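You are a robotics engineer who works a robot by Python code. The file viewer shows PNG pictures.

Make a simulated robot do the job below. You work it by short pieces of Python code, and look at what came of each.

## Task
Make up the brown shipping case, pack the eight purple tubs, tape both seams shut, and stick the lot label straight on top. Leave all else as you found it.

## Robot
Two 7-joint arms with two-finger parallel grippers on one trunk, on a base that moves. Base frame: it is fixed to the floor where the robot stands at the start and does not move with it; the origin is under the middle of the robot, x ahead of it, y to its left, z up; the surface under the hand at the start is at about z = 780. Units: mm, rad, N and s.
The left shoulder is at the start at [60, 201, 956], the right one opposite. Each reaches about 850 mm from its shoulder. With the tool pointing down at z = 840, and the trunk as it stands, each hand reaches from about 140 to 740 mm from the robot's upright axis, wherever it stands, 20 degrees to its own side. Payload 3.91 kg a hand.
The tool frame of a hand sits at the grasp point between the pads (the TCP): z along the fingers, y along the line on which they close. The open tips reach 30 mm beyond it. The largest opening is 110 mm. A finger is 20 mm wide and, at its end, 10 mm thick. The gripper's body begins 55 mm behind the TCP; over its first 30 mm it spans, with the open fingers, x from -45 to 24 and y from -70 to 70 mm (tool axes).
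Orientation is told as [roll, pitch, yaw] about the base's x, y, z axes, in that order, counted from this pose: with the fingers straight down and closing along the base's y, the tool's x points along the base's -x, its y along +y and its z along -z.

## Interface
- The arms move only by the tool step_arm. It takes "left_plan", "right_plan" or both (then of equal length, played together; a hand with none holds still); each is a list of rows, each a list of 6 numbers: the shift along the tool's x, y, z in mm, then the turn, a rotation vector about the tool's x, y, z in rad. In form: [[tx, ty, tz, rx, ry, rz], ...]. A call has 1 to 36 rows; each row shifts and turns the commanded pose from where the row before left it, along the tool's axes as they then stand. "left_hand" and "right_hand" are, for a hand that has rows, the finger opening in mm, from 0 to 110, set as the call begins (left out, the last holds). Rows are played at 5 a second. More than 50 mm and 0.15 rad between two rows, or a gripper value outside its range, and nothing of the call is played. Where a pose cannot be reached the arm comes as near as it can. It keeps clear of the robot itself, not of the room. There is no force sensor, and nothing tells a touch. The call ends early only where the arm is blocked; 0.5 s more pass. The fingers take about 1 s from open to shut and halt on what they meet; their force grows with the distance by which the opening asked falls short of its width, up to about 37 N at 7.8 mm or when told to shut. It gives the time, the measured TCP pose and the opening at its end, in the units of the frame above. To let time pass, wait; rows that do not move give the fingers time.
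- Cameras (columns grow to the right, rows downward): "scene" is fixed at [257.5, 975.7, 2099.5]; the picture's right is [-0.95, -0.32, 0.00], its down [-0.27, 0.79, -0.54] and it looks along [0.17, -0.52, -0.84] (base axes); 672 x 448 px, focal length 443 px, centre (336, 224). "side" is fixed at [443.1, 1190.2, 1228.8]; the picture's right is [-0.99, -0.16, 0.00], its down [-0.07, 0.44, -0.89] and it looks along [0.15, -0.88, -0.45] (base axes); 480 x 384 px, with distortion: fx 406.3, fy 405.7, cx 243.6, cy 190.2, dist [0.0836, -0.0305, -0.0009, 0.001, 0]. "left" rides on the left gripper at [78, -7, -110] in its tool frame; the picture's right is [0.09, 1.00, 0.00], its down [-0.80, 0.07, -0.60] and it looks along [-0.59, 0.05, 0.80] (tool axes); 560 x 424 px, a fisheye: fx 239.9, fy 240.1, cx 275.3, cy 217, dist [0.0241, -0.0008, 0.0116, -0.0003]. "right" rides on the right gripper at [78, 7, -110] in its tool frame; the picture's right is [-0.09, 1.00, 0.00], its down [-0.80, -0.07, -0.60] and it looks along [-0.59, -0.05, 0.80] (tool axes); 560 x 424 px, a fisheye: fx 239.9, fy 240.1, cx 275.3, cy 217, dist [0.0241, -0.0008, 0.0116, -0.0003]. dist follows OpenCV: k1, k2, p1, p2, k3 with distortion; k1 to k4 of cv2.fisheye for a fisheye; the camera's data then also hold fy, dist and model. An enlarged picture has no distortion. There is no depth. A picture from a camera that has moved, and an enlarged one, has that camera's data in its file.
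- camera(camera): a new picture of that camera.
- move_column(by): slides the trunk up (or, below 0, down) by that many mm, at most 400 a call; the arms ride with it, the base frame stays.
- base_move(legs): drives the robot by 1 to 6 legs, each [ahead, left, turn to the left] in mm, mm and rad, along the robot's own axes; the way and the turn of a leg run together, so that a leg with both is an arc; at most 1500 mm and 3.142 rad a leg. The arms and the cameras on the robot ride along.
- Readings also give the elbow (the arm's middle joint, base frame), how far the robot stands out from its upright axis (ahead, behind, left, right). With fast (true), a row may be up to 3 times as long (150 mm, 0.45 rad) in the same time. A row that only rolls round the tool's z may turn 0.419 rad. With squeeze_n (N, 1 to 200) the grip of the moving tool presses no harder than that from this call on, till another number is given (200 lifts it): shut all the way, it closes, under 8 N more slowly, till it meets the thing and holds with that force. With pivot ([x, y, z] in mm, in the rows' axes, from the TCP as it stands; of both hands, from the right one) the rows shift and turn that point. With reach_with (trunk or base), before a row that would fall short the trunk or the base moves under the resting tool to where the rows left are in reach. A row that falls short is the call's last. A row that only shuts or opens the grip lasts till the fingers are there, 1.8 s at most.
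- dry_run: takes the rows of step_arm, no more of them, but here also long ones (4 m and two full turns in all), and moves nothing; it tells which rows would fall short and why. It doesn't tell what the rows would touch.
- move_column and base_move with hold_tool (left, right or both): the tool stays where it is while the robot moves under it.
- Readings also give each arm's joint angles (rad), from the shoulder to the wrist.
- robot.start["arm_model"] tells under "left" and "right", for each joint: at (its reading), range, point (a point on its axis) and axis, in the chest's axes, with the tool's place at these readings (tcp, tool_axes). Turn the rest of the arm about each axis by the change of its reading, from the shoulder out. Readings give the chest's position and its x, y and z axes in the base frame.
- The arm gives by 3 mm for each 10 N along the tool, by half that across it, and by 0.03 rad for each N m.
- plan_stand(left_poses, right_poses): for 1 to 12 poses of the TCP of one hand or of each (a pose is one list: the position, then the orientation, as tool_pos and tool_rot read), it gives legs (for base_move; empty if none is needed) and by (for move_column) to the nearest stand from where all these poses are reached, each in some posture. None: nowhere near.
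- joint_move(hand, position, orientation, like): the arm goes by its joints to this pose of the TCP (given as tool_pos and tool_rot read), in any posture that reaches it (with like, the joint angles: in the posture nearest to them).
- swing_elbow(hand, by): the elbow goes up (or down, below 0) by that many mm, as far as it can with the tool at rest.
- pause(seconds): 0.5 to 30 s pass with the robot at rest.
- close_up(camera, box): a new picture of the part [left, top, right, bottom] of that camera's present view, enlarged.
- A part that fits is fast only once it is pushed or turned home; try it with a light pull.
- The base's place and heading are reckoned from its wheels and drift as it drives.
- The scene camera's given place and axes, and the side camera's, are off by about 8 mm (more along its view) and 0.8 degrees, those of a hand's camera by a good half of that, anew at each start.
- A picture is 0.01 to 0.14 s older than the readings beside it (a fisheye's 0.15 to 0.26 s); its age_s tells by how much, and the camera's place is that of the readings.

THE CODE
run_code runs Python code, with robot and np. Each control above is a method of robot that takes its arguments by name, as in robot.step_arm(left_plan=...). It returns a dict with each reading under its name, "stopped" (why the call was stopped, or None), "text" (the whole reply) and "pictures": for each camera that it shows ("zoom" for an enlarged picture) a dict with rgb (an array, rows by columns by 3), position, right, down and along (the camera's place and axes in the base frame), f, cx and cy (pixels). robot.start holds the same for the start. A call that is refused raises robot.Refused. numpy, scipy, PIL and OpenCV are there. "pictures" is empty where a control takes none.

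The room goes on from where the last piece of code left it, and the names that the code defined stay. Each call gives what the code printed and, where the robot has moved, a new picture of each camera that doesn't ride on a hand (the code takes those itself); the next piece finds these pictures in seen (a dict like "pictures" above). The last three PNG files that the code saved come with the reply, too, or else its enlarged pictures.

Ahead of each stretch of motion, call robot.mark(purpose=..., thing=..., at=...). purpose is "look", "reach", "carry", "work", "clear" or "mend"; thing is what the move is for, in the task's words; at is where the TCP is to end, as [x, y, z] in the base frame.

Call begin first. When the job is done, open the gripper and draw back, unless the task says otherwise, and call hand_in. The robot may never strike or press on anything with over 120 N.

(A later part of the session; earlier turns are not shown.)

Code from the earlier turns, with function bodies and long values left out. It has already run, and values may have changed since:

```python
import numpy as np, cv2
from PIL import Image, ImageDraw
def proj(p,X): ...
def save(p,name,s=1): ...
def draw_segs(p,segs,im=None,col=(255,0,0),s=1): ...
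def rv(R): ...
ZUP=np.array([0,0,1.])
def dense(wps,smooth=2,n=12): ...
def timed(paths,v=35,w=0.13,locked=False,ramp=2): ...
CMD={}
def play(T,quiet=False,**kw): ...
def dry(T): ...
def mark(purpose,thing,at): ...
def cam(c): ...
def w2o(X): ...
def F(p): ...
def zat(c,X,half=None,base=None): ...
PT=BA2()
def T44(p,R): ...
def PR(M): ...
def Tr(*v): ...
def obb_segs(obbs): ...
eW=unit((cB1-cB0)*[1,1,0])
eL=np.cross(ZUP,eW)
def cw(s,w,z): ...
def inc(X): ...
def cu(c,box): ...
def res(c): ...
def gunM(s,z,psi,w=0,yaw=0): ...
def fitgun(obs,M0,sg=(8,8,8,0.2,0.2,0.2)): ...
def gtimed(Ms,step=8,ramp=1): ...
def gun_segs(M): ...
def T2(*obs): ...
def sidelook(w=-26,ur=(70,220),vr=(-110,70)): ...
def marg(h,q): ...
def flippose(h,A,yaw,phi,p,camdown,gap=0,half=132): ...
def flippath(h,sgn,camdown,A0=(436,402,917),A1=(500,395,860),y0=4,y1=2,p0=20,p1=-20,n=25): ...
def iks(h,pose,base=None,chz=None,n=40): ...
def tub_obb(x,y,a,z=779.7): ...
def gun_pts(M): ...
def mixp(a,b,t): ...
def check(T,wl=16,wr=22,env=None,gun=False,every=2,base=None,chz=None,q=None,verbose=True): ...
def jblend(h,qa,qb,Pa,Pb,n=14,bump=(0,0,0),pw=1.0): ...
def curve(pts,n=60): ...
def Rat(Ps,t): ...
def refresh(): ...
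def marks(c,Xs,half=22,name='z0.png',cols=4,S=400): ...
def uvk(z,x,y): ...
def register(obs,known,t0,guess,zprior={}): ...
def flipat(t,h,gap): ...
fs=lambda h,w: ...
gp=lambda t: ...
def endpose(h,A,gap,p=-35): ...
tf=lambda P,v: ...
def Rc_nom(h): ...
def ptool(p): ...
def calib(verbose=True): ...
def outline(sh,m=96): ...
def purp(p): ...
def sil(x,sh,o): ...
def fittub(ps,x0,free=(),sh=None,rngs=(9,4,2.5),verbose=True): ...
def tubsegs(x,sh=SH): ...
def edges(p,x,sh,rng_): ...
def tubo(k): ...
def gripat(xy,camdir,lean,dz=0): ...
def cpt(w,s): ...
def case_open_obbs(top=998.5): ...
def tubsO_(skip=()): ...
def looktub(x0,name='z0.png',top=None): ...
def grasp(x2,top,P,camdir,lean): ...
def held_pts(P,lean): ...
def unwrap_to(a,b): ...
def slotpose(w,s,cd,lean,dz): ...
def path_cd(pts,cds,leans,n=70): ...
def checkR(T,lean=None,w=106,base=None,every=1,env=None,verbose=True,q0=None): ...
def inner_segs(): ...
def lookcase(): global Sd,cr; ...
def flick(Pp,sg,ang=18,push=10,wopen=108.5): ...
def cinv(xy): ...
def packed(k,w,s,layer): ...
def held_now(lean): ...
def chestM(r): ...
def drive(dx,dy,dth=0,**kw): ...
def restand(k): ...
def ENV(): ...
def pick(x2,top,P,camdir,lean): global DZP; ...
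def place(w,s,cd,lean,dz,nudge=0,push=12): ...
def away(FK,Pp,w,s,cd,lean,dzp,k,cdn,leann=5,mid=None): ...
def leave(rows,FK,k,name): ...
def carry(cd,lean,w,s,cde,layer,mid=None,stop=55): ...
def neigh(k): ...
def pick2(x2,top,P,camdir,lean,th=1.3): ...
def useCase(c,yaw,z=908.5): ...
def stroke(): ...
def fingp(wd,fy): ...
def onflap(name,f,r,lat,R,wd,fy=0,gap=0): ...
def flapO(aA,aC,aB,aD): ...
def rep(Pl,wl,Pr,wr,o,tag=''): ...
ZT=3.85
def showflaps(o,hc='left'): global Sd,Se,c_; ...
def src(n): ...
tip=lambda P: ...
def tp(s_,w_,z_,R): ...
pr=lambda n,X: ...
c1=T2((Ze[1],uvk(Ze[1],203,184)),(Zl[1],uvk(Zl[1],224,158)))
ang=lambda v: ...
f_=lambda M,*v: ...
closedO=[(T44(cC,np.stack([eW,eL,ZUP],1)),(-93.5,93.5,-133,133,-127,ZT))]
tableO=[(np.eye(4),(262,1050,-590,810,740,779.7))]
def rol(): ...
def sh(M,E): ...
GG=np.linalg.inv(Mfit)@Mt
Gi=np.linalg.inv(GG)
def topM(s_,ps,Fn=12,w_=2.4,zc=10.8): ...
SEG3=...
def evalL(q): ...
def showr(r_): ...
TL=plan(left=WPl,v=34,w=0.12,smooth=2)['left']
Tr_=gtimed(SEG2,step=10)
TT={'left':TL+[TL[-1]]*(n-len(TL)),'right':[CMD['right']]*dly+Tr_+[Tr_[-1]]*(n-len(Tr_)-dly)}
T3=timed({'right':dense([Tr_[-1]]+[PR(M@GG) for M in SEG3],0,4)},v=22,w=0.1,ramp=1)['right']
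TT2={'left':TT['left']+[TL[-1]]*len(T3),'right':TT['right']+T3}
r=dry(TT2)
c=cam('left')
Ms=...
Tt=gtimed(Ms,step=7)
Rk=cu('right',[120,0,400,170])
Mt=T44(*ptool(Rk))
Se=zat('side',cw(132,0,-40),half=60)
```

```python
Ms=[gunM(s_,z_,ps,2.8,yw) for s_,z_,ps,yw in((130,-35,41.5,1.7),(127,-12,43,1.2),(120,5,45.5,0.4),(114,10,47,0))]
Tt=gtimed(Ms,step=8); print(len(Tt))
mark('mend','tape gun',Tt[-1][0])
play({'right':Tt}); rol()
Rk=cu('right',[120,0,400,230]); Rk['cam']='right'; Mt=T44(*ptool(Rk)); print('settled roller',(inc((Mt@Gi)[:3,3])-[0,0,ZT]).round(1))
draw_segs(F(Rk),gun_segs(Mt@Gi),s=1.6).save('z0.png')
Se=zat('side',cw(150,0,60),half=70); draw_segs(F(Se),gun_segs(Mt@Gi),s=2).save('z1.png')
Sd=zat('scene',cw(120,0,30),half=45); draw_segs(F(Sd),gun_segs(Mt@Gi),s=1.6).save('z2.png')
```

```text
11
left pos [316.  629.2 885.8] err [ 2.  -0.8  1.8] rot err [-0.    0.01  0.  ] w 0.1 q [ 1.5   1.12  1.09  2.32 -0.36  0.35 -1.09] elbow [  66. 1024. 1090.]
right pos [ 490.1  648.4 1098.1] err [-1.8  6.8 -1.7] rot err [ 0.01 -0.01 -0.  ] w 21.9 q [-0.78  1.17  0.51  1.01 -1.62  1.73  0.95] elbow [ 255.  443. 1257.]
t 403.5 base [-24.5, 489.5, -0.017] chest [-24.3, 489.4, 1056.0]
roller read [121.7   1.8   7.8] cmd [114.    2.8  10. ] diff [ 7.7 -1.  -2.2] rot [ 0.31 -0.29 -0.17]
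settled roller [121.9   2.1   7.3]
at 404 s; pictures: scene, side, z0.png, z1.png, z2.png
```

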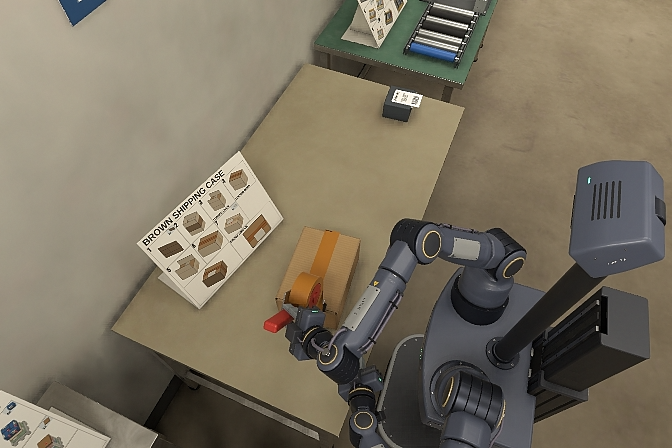

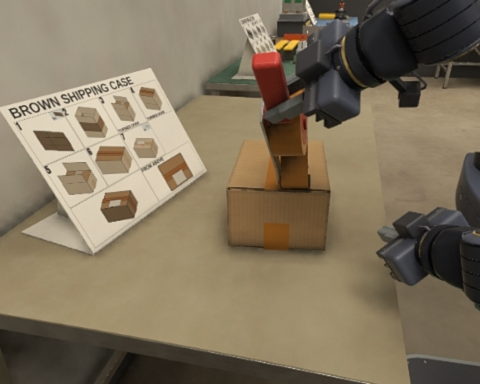

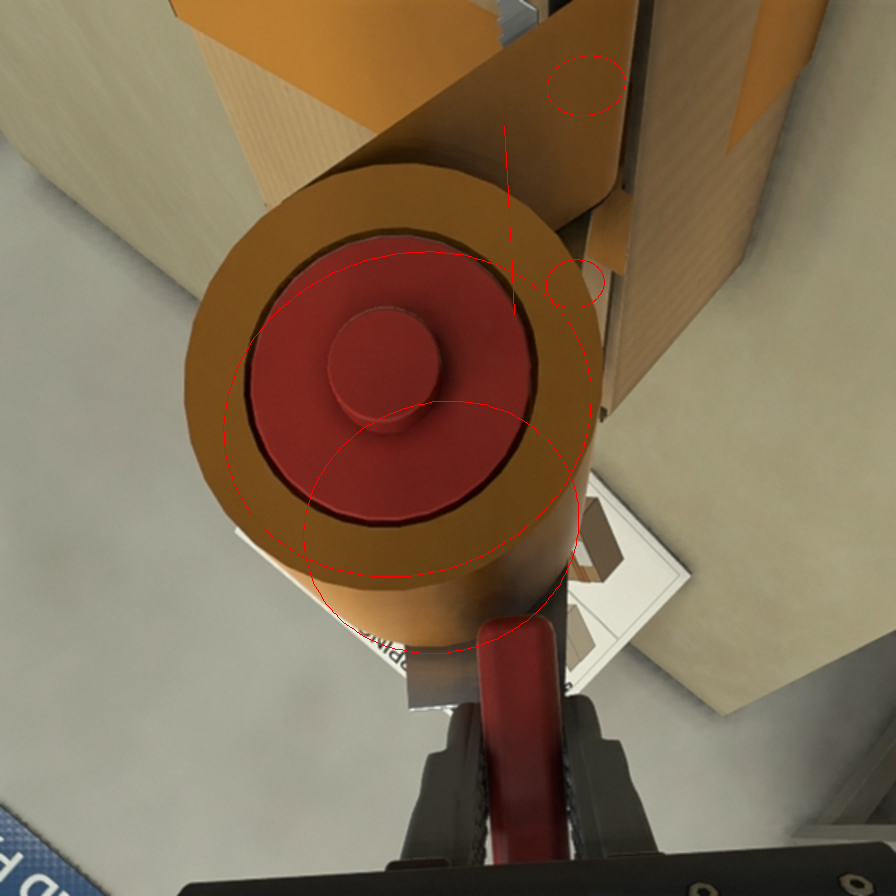

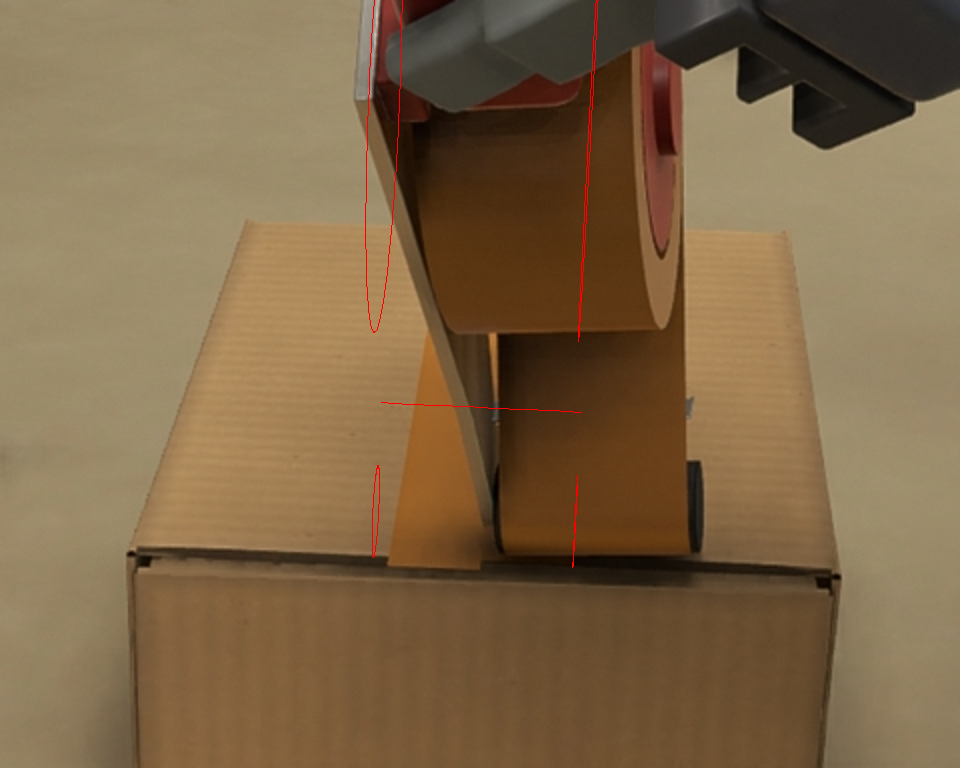

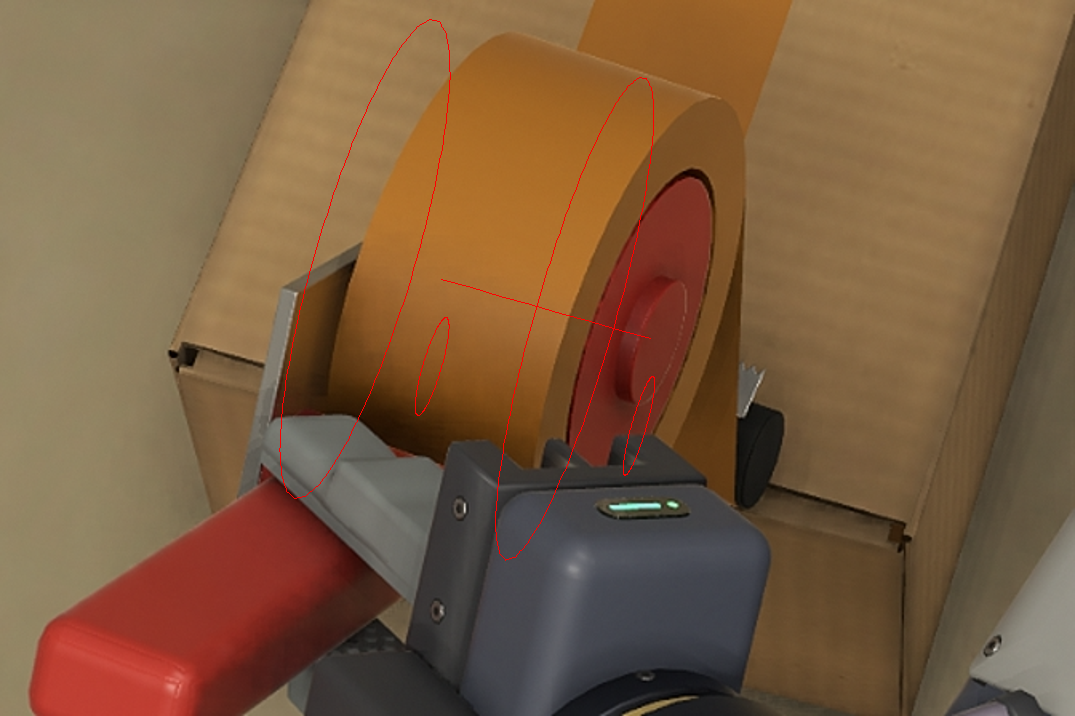

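```python
obs=[(F(Se),(697/2,507/2),(0,0,26)),(F(Se),(498/2,508/2),(0,0,-26)),(F(Se),(693/2,398/2),(-11.3,25.7,25.6)),(F(Sd),(763/1.6,457/1.6),(0,0,26)),(F(Sd),(764/1.6,371/1.6),(-11.3,25.7,25.6)),(F(Sd),(659/1.6,341/1.6),(-104.5,61,29)),(F(Rk),(384/1.6,364/1.6),(-104.5,61,29))]
Mfit=fitgun(obs,Mt@Gi,sg=(10,1.5,10,0.02,0.4,0.02))
print('roller fit',(inc(Mfit[:3,3])-[0,0,ZT]).round(1),'ends',(inc(f_(Mfit,0,0,26))-[0,0,ZT]).round(1),(inc(f_(Mfit,0,0,-26))-[0,0,ZT]).round(1)); GGn=np.linalg.inv(Mfit)@Mt; print(GGn.round(3))
draw_segs(F(Rk),gun_segs(Mfit),s=1.3).save('z0.png'); draw_segs(F(Se),gun_segs(Mfit)+obb_segs(closedO),s=2).save('z1.png'); draw_segs(F(Sd),gun_segs(Mfit)+obb_segs(closedO),s=1.6).save('z2.png')
```

```text
gun fit [ 0.2 -0.3 -3.1] [ 0.  -9.5  0.9] [0.1 0.3 0.4 0.7 0.1 1.4 1.8]
roller fit [121.1 -29.3  10.8] ends [124.  -55.   13.8] [118.1  -3.7   7.8]
[[   0.81   -0.02    0.58 -211.03]
 [  -0.02   -1.     -0.01   34.36]
 [   0.58    0.     -0.81   14.47]
 [   0.      0.      0.      1.  ]]
at 404 s; pictures: z0.png, z1.png, z2.png
```

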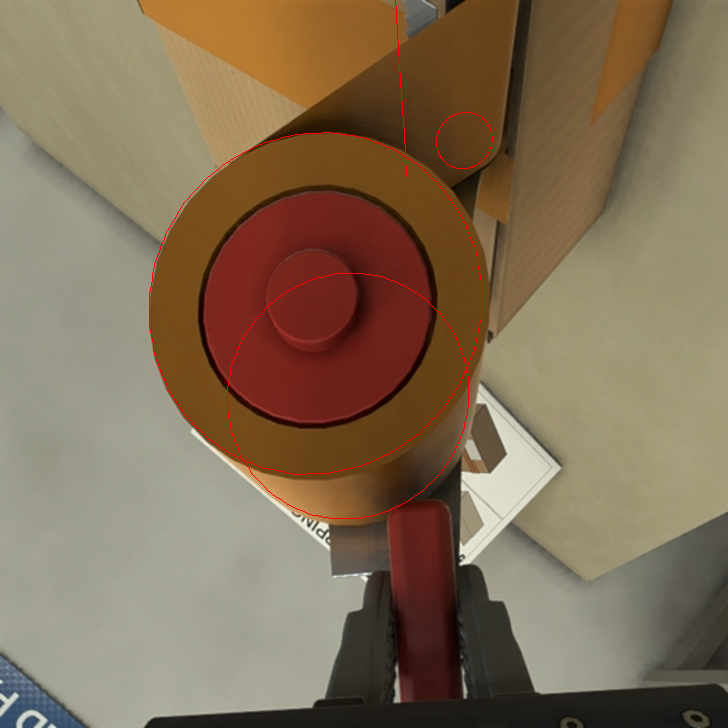

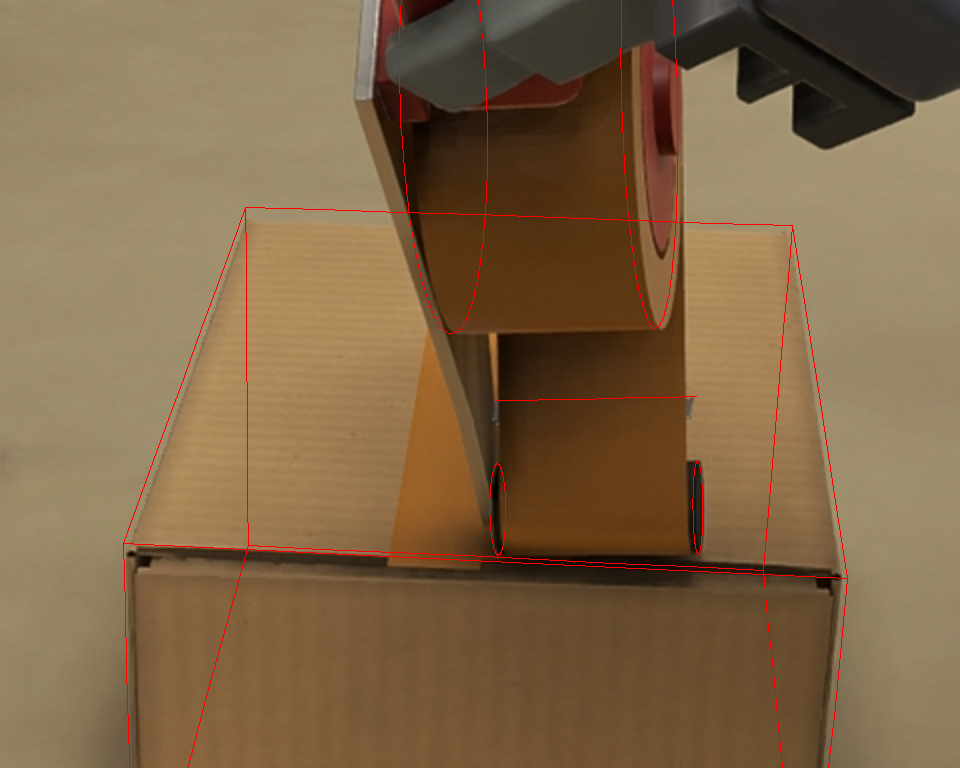

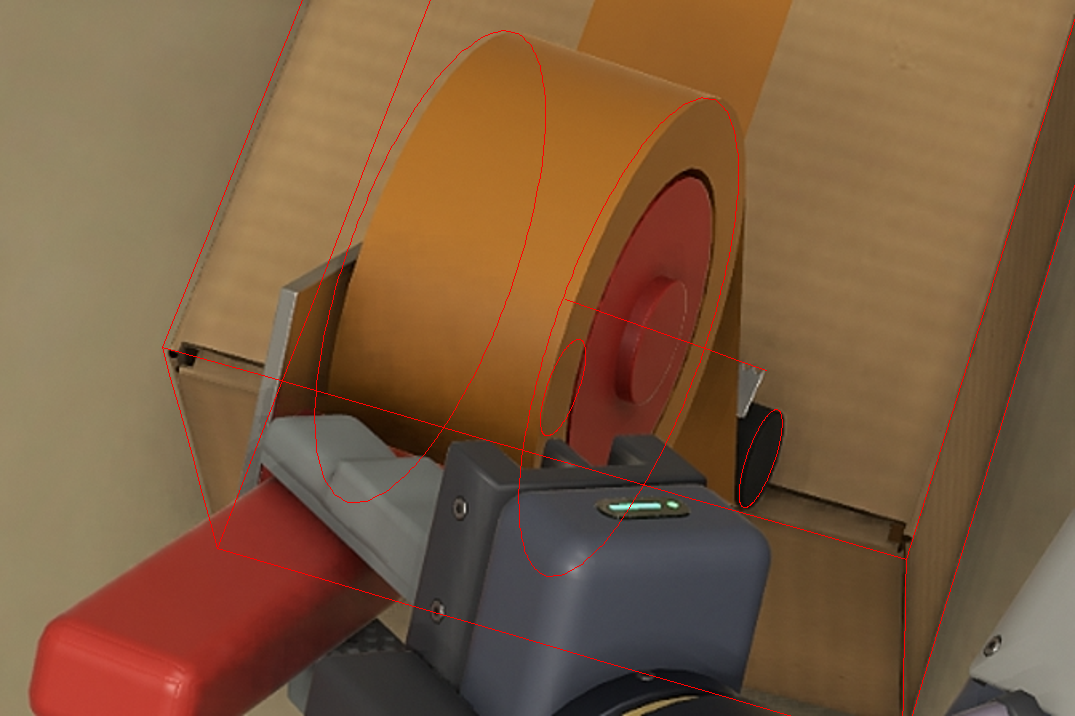

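```python
GG=GGn.copy(); Gi=np.linalg.inv(GG); Mc=T44(*CMD['right'])@Gi
print('cmd roller',(inc(Mc[:3,3])-[0,0,ZT]).round(1)); E2=inc(Mfit[:3,3])-inc(Mc[:3,3]); print('E',E2.round(1),np.degrees(rv(Mfit[:3,:3]@Mc[:3,:3].T)).round(1))
E2=np.array([6.5,-1.5,-2.0])
Ms=[Tr(0,0,7)@Mc]+[sh(gunM(s_,z_,ps,w_,yw),E2) for s_,z_,ps,w_,yw in((127,18,46,-2,1),(140,17,44.5,0,1.6),(149,9,43.5,0,2),(151,-5,43,0,2))]
Ms2=[sh(gunM(s_,z_,ps,0,2),E2) for s_,z_,ps in((137.5,-3,43),(137,-30,41),(136.5,-58,41))]+[sh(gunM(143,-50,56,0,2),E2)]
Tt=gtimed(Ms,step=8); print(len(Tt))
TT={'right':Tt+timed({'right':dense([Tt[-1]]+[PR(M@GG) for M in Ms2],0,4)},v=20,w=0.08,ramp=1)['right']}
O_=check(TT,0,22,env=closedO+tableO,gun=True,every=2); dry(TT);
```

```text
cmd roller [113.2 -28.6  13.7]
E [ 7.9 -0.7 -2.9] [ 0.4 -0.3 -0. ]
11
0 L env 57 R env 186 arms 171 hands 139 armenv 92 229 gun -2 zmin 908 gunL 144 r [-0.78  1.16  0.49  1.01 -1.6   1.71  0.93]
2 L env 57 R env 191 arms 164 hands 135 armenv 92 229 gun 1 zmin 912 gunL 152 r [-0.8   1.12  0.45  1.09 -1.61  1.66  0.97]
4 L env 57 R env 194 arms 152 hands 128 armenv 92 226 gun 3 zmin 913 gunL 161 r [-0.81  1.08  0.41  1.19 -1.64  1.59  1.03]
6 L env 57 R env 201 arms 139 hands 119 armenv 92 230 gun 2 zmin 913 gunL 159 r [-0.86  1.12  0.37  1.13 -1.64  1.58  1.  ]
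8 L env 57 R env 199 arms 121 hands 103 armenv 92 227 gun 0 zmin 902 gunL 153 r [-0.89  1.17  0.33  1.09 -1.62  1.56  1.  ]
10 L env 57 R env 192 arms 109 hands 91 armenv 92 219 gun -2 zmin 891 gunL 149 r [-0.91  1.19  0.3   1.09 -1.61  1.55  1.02]
12 L env 57 R env 175 arms 97 hands 82 armenv 92 202 gun -14 zmin 879 gunL 152 r [-0.91  1.18  0.26  1.15 -1.6   1.52  1.05]
14 L env 57 R env 149 arms 59 hands 45 armenv 92 175 gun -25 zmin 842 gunL 142 r [-0.92  1.24  0.22  1.17 -1.6   1.5   1.12]
16 L env 57 R env 145 arms 98 hands 68 armenv 92 171 gun -26 zmin 841 gunL 149 r [-0.87  1.12  0.23  1.3  -1.57  1.41  1.23]
18 L env 57 R env 148 arms 135 hands 89 armenv 92 174 gun -25 zmin 846 gunL 149 r [-0.83  1.01  0.24  1.39 -1.55  1.33  1.31]
19 rows; every row is in reach
at 404 s; pictures: scene, side
```

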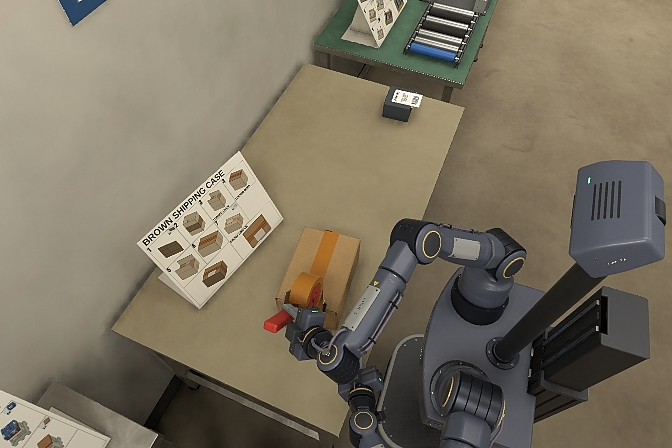

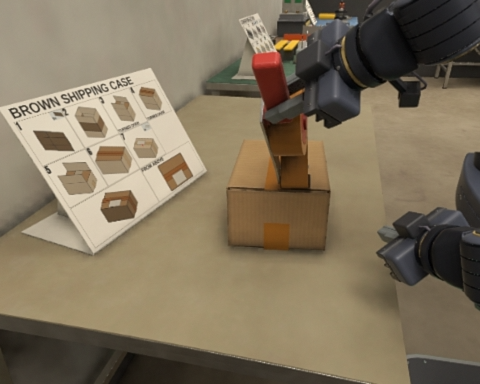

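```python
mark('mend','tape gun',Tt[-1][0])
play({'right':Tt}); rol()
def glook():
    global Rk,Se,Sd,Mt,Lk
    Rk=cu('right',[120,0,400,230]); Rk['cam']='right'; Mt=T44(*ptool(Rk)); M=Mt@Gi
    print('settled roller',(inc(M[:3,3])-[0,0,ZT]).round(1),'blade',(inc(f_(M,-11.4,25.8,0))-[0,0,ZT]).round(1),'axis',(M[:3,2]@np.stack([eL,eW,ZUP],1)).round(3))
    c=cam('left'); uu,vv=proj(F(c),M[:3,3]); Lk=cu('left',[uu-45,vv-45,uu+45,vv+45]); Lk['cam']='left'
    up=(F(Lk)['down']@ZUP,F(Lk)['right']@ZUP); a_=np.degrees(np.arctan2(up[1],-up[0]))
    draw_segs(F(Lk),gun_segs(M),s=1.6).rotate(a_,Image.BICUBIC).save('z0.png')
    draw_segs(F(Rk),gun_segs(M),s=1.4).save('z1.png')
    Se=zat('side',cw(135,0,-30),half=60); draw_segs(F(Se),gun_segs(M),s=2).save('z2.png')
glook()
```

```text
left pos [315.9 629.3 885.7] err [ 1.9 -0.7  1.7] rot err [-0.    0.01  0.  ] w 0.1 q [ 1.5   1.12  1.09  2.32 -0.36  0.35 -1.09] elbow [  66. 1024. 1090.]
right pos [ 477.4  684.4 1077.6] err [-3.7  2.8  0.9] rot err [ 0. -0.  0.] w 21.9 q [-0.85  1.21  0.46  1.1  -1.73  1.64  1.02] elbow [ 243.  467. 1251.]
t 407.0 base [-24.5, 489.5, -0.017] chest [-24.3, 489.7, 1056.1]
roller read [147.9  -1.8  -2.5] cmd [144.5   1.5  -3. ] diff [ 3.4 -3.3  0.5] rot [ 0.19 -0.11  0.01]
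settled roller [147.5  -1.6  -3.1] blade [138.2  -1.4  23.6] axis [-0.03 -1.   -0.  ]
at 407 s; pictures: scene, side, z0.png, z1.png, z2.png
```

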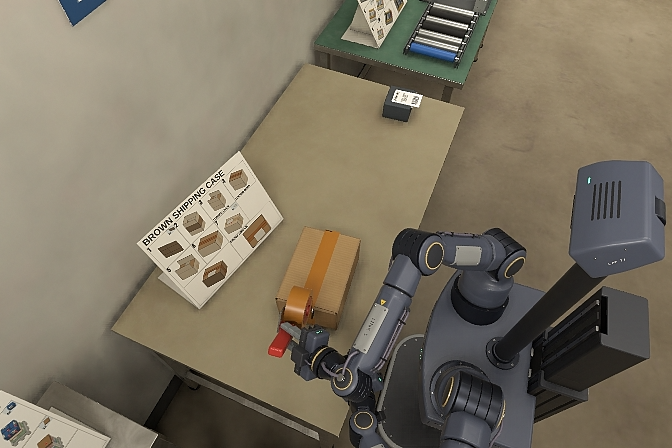

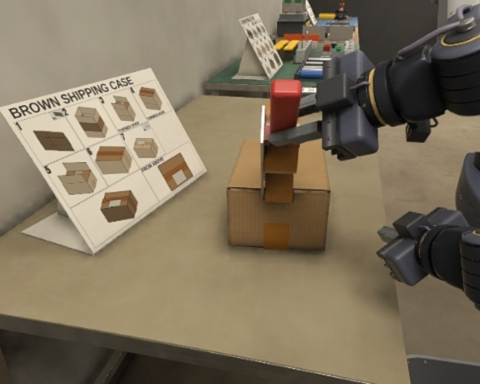

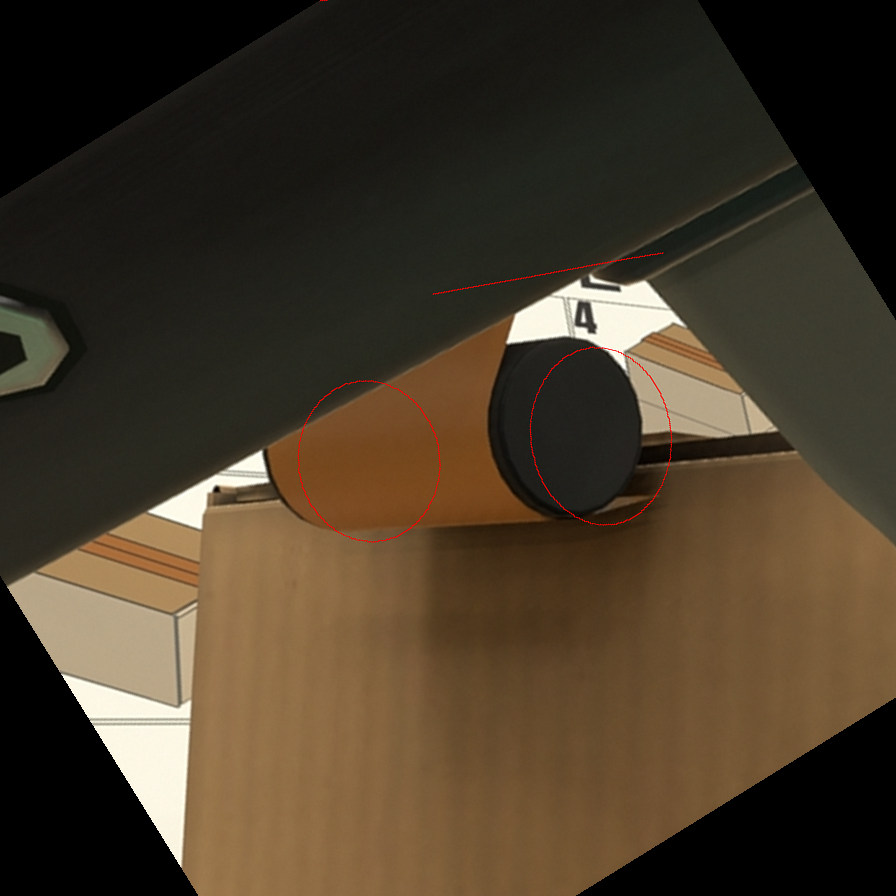

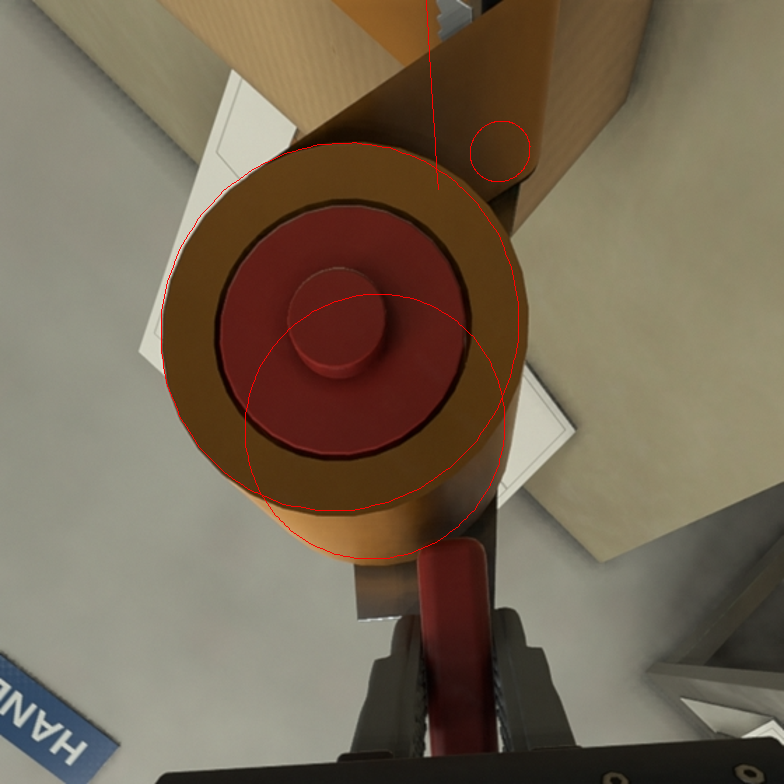

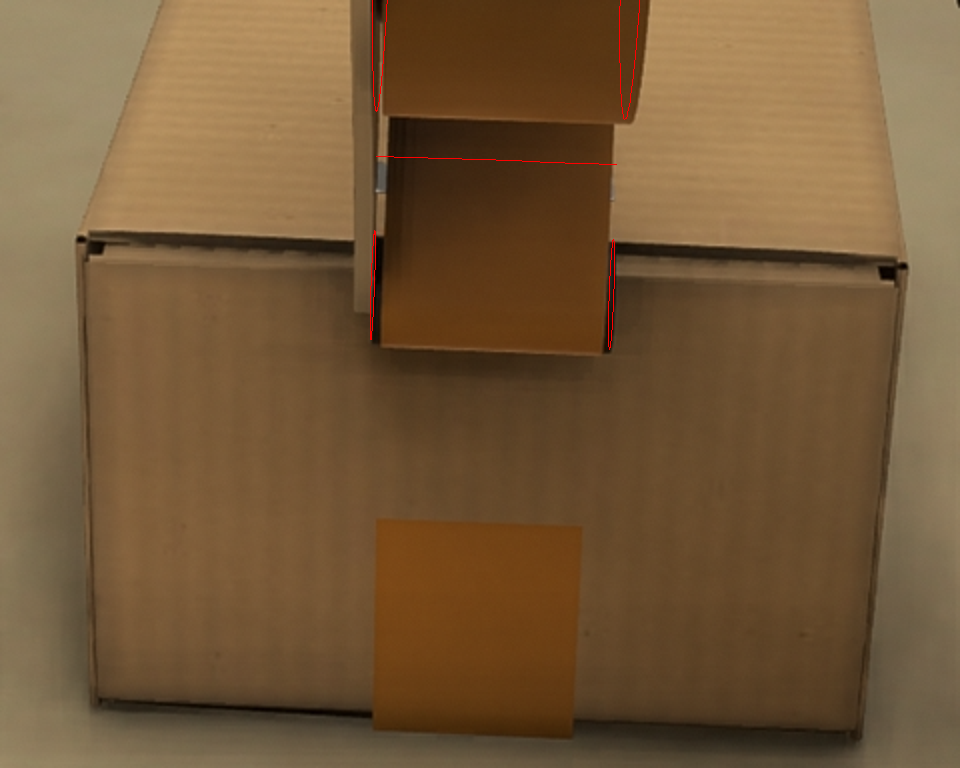

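```python
up=(F(Lk)['down']@ZUP,F(Lk)['right']@ZUP); a_=np.radians(np.degrees(np.arctan2(up[1],-up[0])))
def unrot(x,y,s=1.6):
    c0=(560*s-1)/2; dx,dy=x-c0,y-c0; X=dx*np.cos(a_)-dy*np.sin(a_); Y=dx*np.sin(a_)+dy*np.cos(a_); return ((X+c0+0.5)/s-0.5,(Y+c0+0.5)/s-0.5)
M=Mt@Gi; print('check',proj(F(Lk),f_(M,0,0,26)).round(1),np.round(unrot(601,436),1))
obs=[(F(Lk),unrot(571,427),(0,0,26)),(F(Se),(611/2,297/2),(0,0,26)),(F(Se),(375/2,289/2),(0,0,-26)),(F(Rk),(337/1.4,317/1.4),(-104.5,61,29))]
Mfit=fitgun(obs,M,sg=(3,1.5,3,0.02,0.02,0.03))
print('roller fit',(inc(Mfit[:3,3])-[0,0,ZT]).round(1),'ends',(inc(f_(Mfit,0,0,26))-[0,0,ZT]).round(1),(inc(f_(Mfit,0,0,-26))-[0,0,ZT]).round(1)); GGn=np.linalg.inv(Mfit)@Mt; print(GGn.round(3))
for nm,o1,o2 in(('far corner',(Lk,unrot(216,490)),(Se,(81/2,239/2))),):
    X,e=T2(o1,o2); print(nm,inc(X).round(1),e,'before',inc(c1[0]).round(1))
```

```text
check [193.4 234.9] [194.2 235.1]
gun fit [-3.2 -0.3  0.8] [ 0.6  0.1 -0.5] [0.9 0.8 0.6 0.8]
roller fit [151.5  -1.9  -2.4] ends [150.8 -27.9  -2.7] [152.3  24.1  -2.1]
[[   0.81   -0.01    0.58 -207.92]
 [  -0.     -1.     -0.02   34.78]
 [   0.58    0.01   -0.81   13.65]
 [   0.      0.      0.      1.  ]]
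far corner [135.4  91.1   1.9] [0.2, 0.2] before [133.6  91.3   0.3]
at 407 s; pictures: none, as the robot has not moved
```

```python
Ms=[gunM(s_,z_,ps,3.0,2) for s_,z_,ps in((138,-4,43),(132.5,-4.5,43),(132,-15,42.3),(131.5,-35,41),(131,-58,41))]
Tt=gtimed(Ms,step=7); print(len(Tt))
mark('work','tape on the top seam',Tt[-1][0])
play({'right':Tt}); rol(); glook()
```

```text
11
left pos [316.  629.5 885.6] err [ 2.  -0.5  1.6] rot err [-0.    0.01  0.  ] w 0.1 q [ 1.5   1.12  1.09  2.33 -0.36  0.35 -1.09] elbow [  66. 1024. 1090.]
right pos [ 477.8  679.1 1017.1] err [-4.8  5.1  0.1] rot err [0.03 0.   0.  ] w 21.9 q [-0.81  1.28  0.44  1.17 -1.76  1.61  1.14] elbow [ 256.  469. 1228.]
t 409.5 base [-24.5, 489.5, -0.017] chest [-22.7, 489.9, 1055.3]
roller read [141.   -1.4 -61.7] cmd [131.   3. -58.] diff [10.  -4.4 -3.7] rot [1.62 0.07 0.13]
settled roller [140.5  -0.4 -62.9] blade [131.5  -0.1 -36.2] axis [-0.04 -1.   -0.  ]
at 410 s; pictures: scene, side, z0.png, z1.png, z2.png
```

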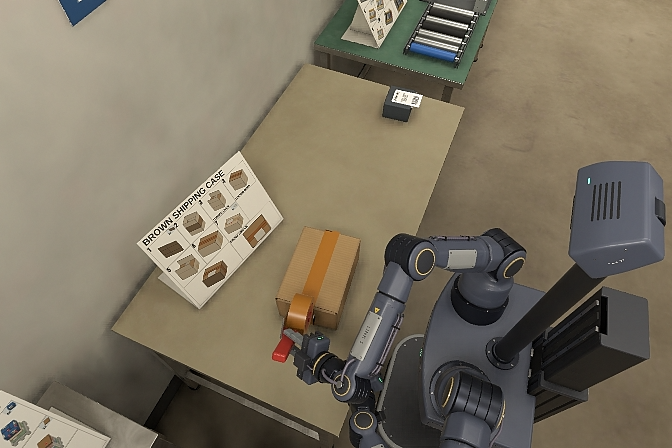

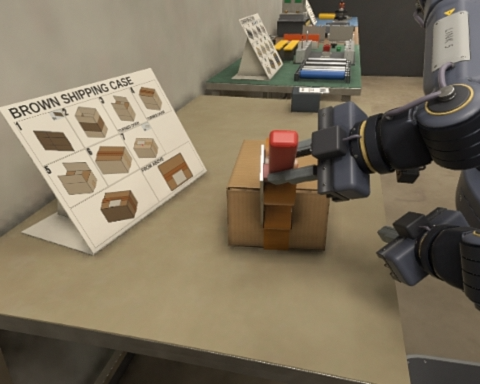

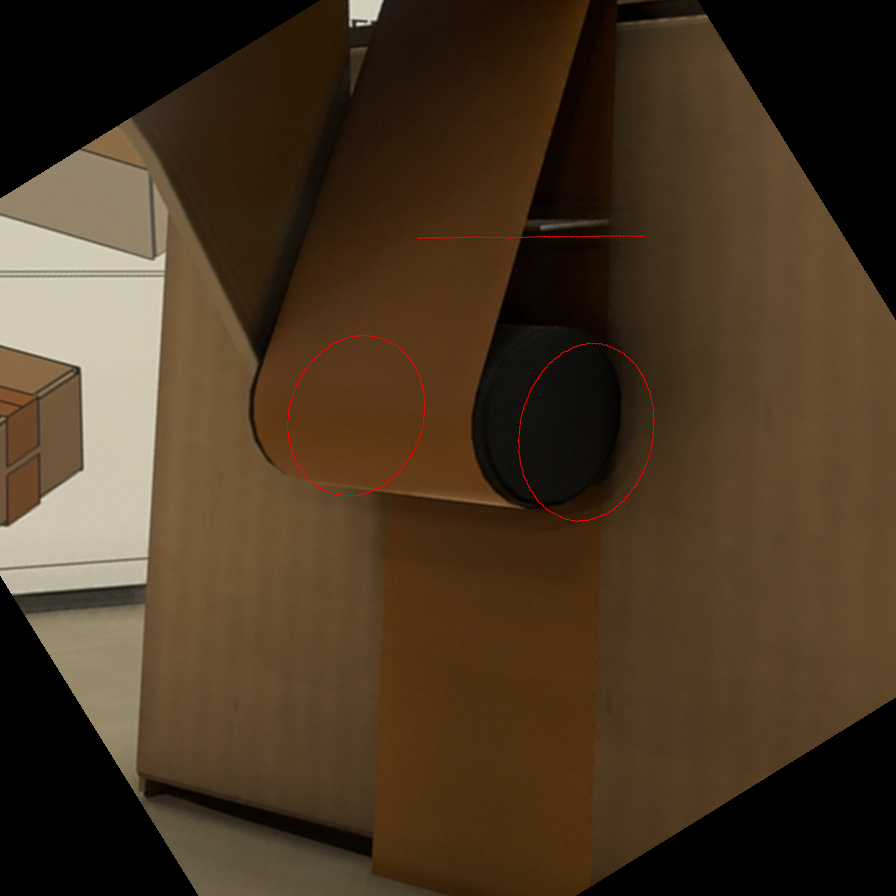

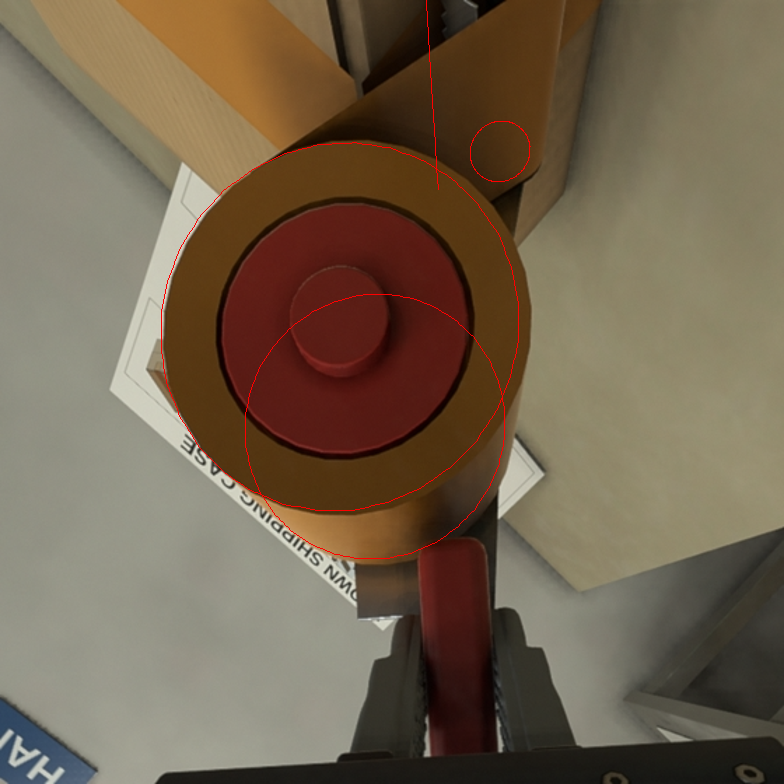

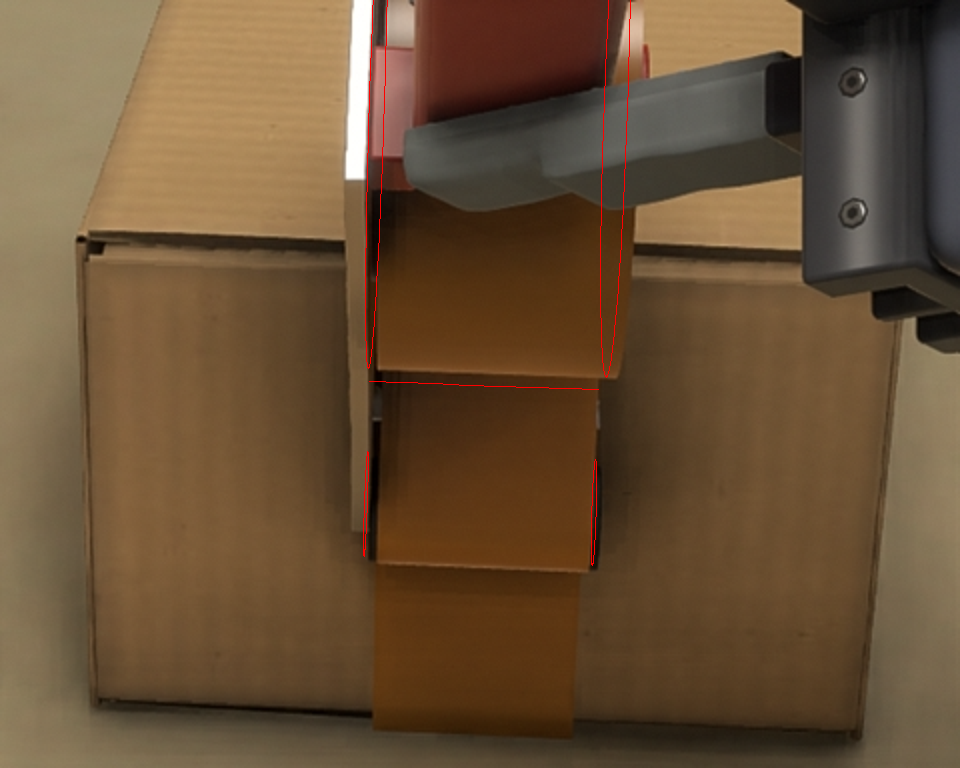

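```python
Ms=[gunM(s_,z_,ps,3.0,2) for s_,z_,ps in((131.5,-56.5,48),(133.5,-55,56))]
Tt=gtimed(Ms,step=4); print(len(Tt))
mark('work','tape, cut at the blade',Tt[-1][0])
play({'right':Tt}); rol(); glook()
draw_segs(F(Lk),[],s=1.6).rotate(np.degrees(a_),Image.BICUBIC).point(lambda v:255*(v/255)**0.6).save('z0.png')
```

```text
4
left pos [316.2 630.4 884.5] err [2.2 0.4 0.5] rot err [-0.    0.01  0.  ] w 0.1 q [ 1.5   1.12  1.09  2.32 -0.36  0.35 -1.09] elbow [  66. 1024. 1090.]
right pos [ 480.2  633.7 1049.1] err [-5.3  4.3 -0.7] rot err [ 0.03 -0.    0.  ] w 22.1 q [-0.66  1.07  0.54  1.42 -1.75  1.5   1.35] elbow [ 267.  395. 1271.]
t 410.8 base [-24.5, 489.6, -0.017] chest [-24.4, 490.3, 1056.3]
roller read [142.9  -1.1 -57.8] cmd [133.5   3.  -55. ] diff [ 9.4 -4.1 -2.8] rot [ 1.44 -0.24  0.08]
settled roller [141.6  -0.1 -57.8] blade [126.    0.3 -34.3] axis [-0.04 -1.   -0.01]
at 411 s; pictures: scene, side, z1.png, z2.png, z0.png
```

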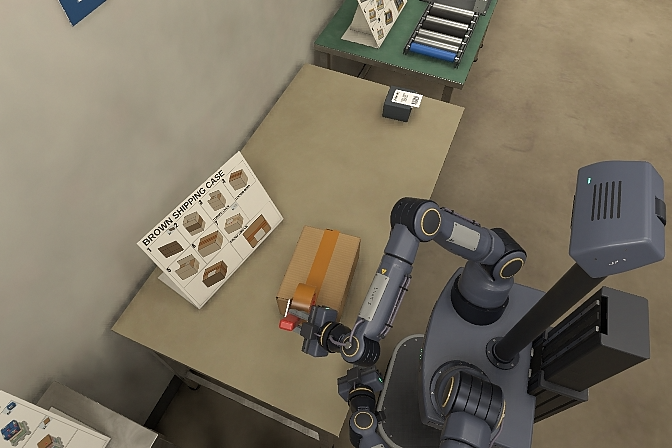

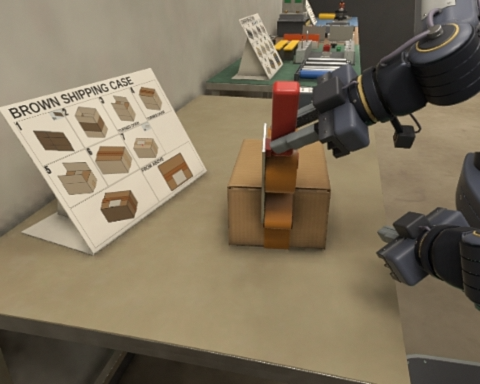

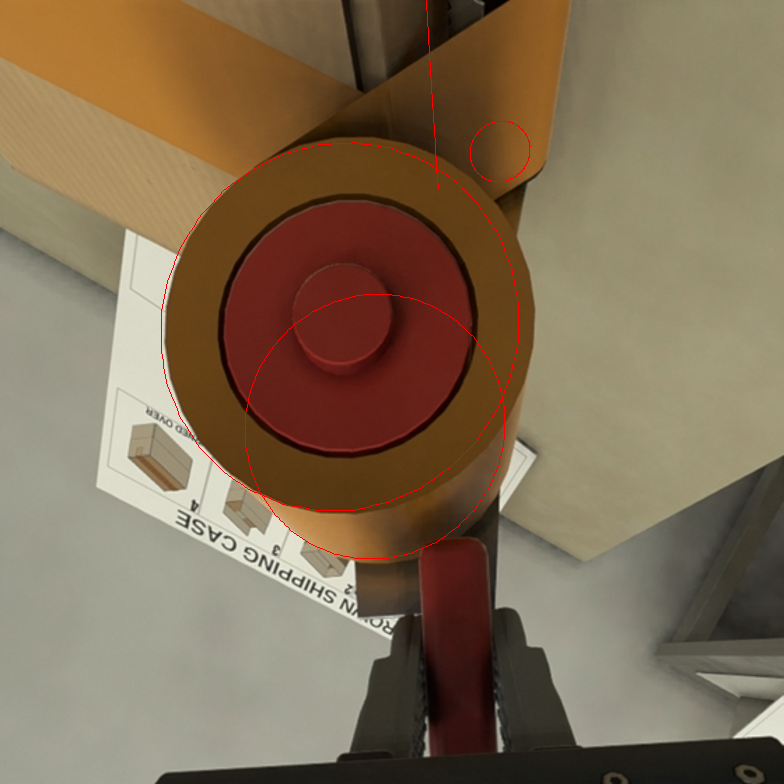

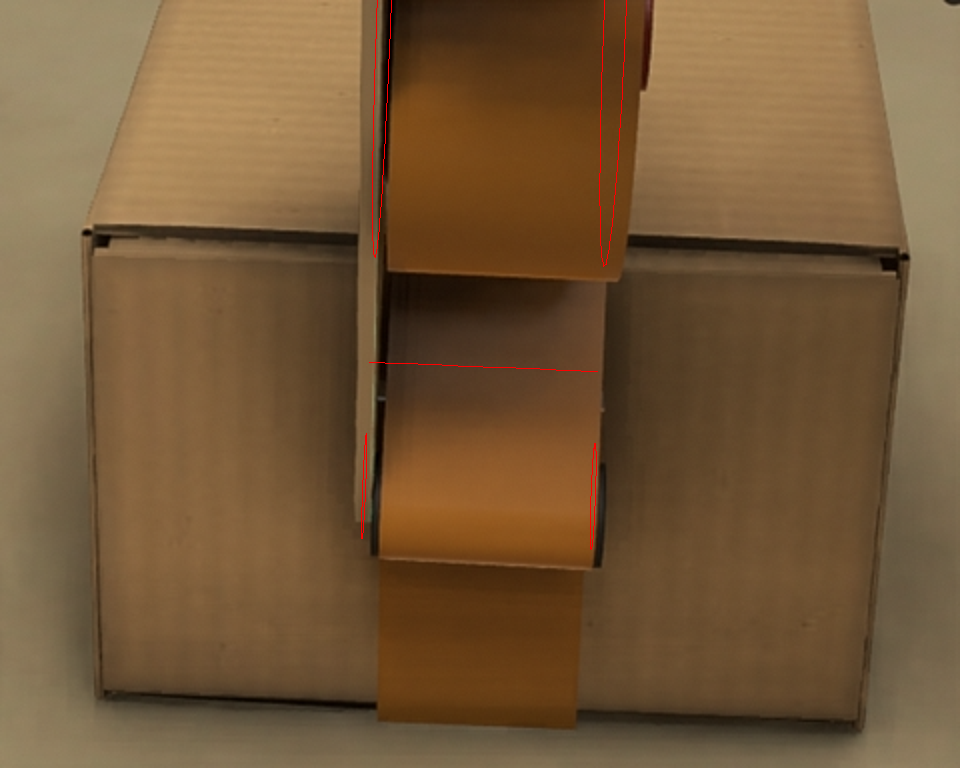

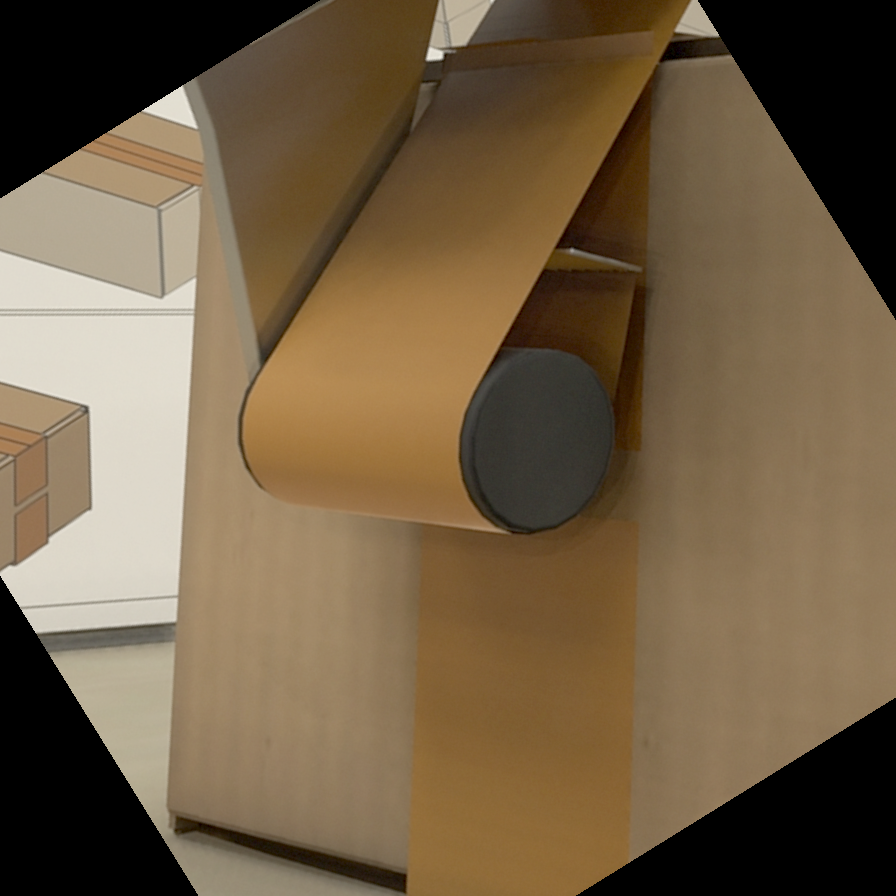

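```python
b=cam('side')
for nm,box in(('z0.png',[150,140,202,196]),('z1.png',[122,122,170,166])):
    z=cu('side',box); save(z,nm,2)
Lw=w2o(np.array([PT[k] for k in('labNL','labNR','labFR','labFL')])); print(Lw.round(1))
Zd=zat('scene',Lw.mean(0)-[0,0,20],half=26); save(Zd,'z2.png',2)
```

```text
[[ 376.7 -425.3  856.9]
 [ 377.2 -500.5  857.3]
 [ 490.4 -500.5  857.4]
 [ 489.8 -425.3  857.1]]
at 411 s; pictures: z0.png, z1.png, z2.png
```

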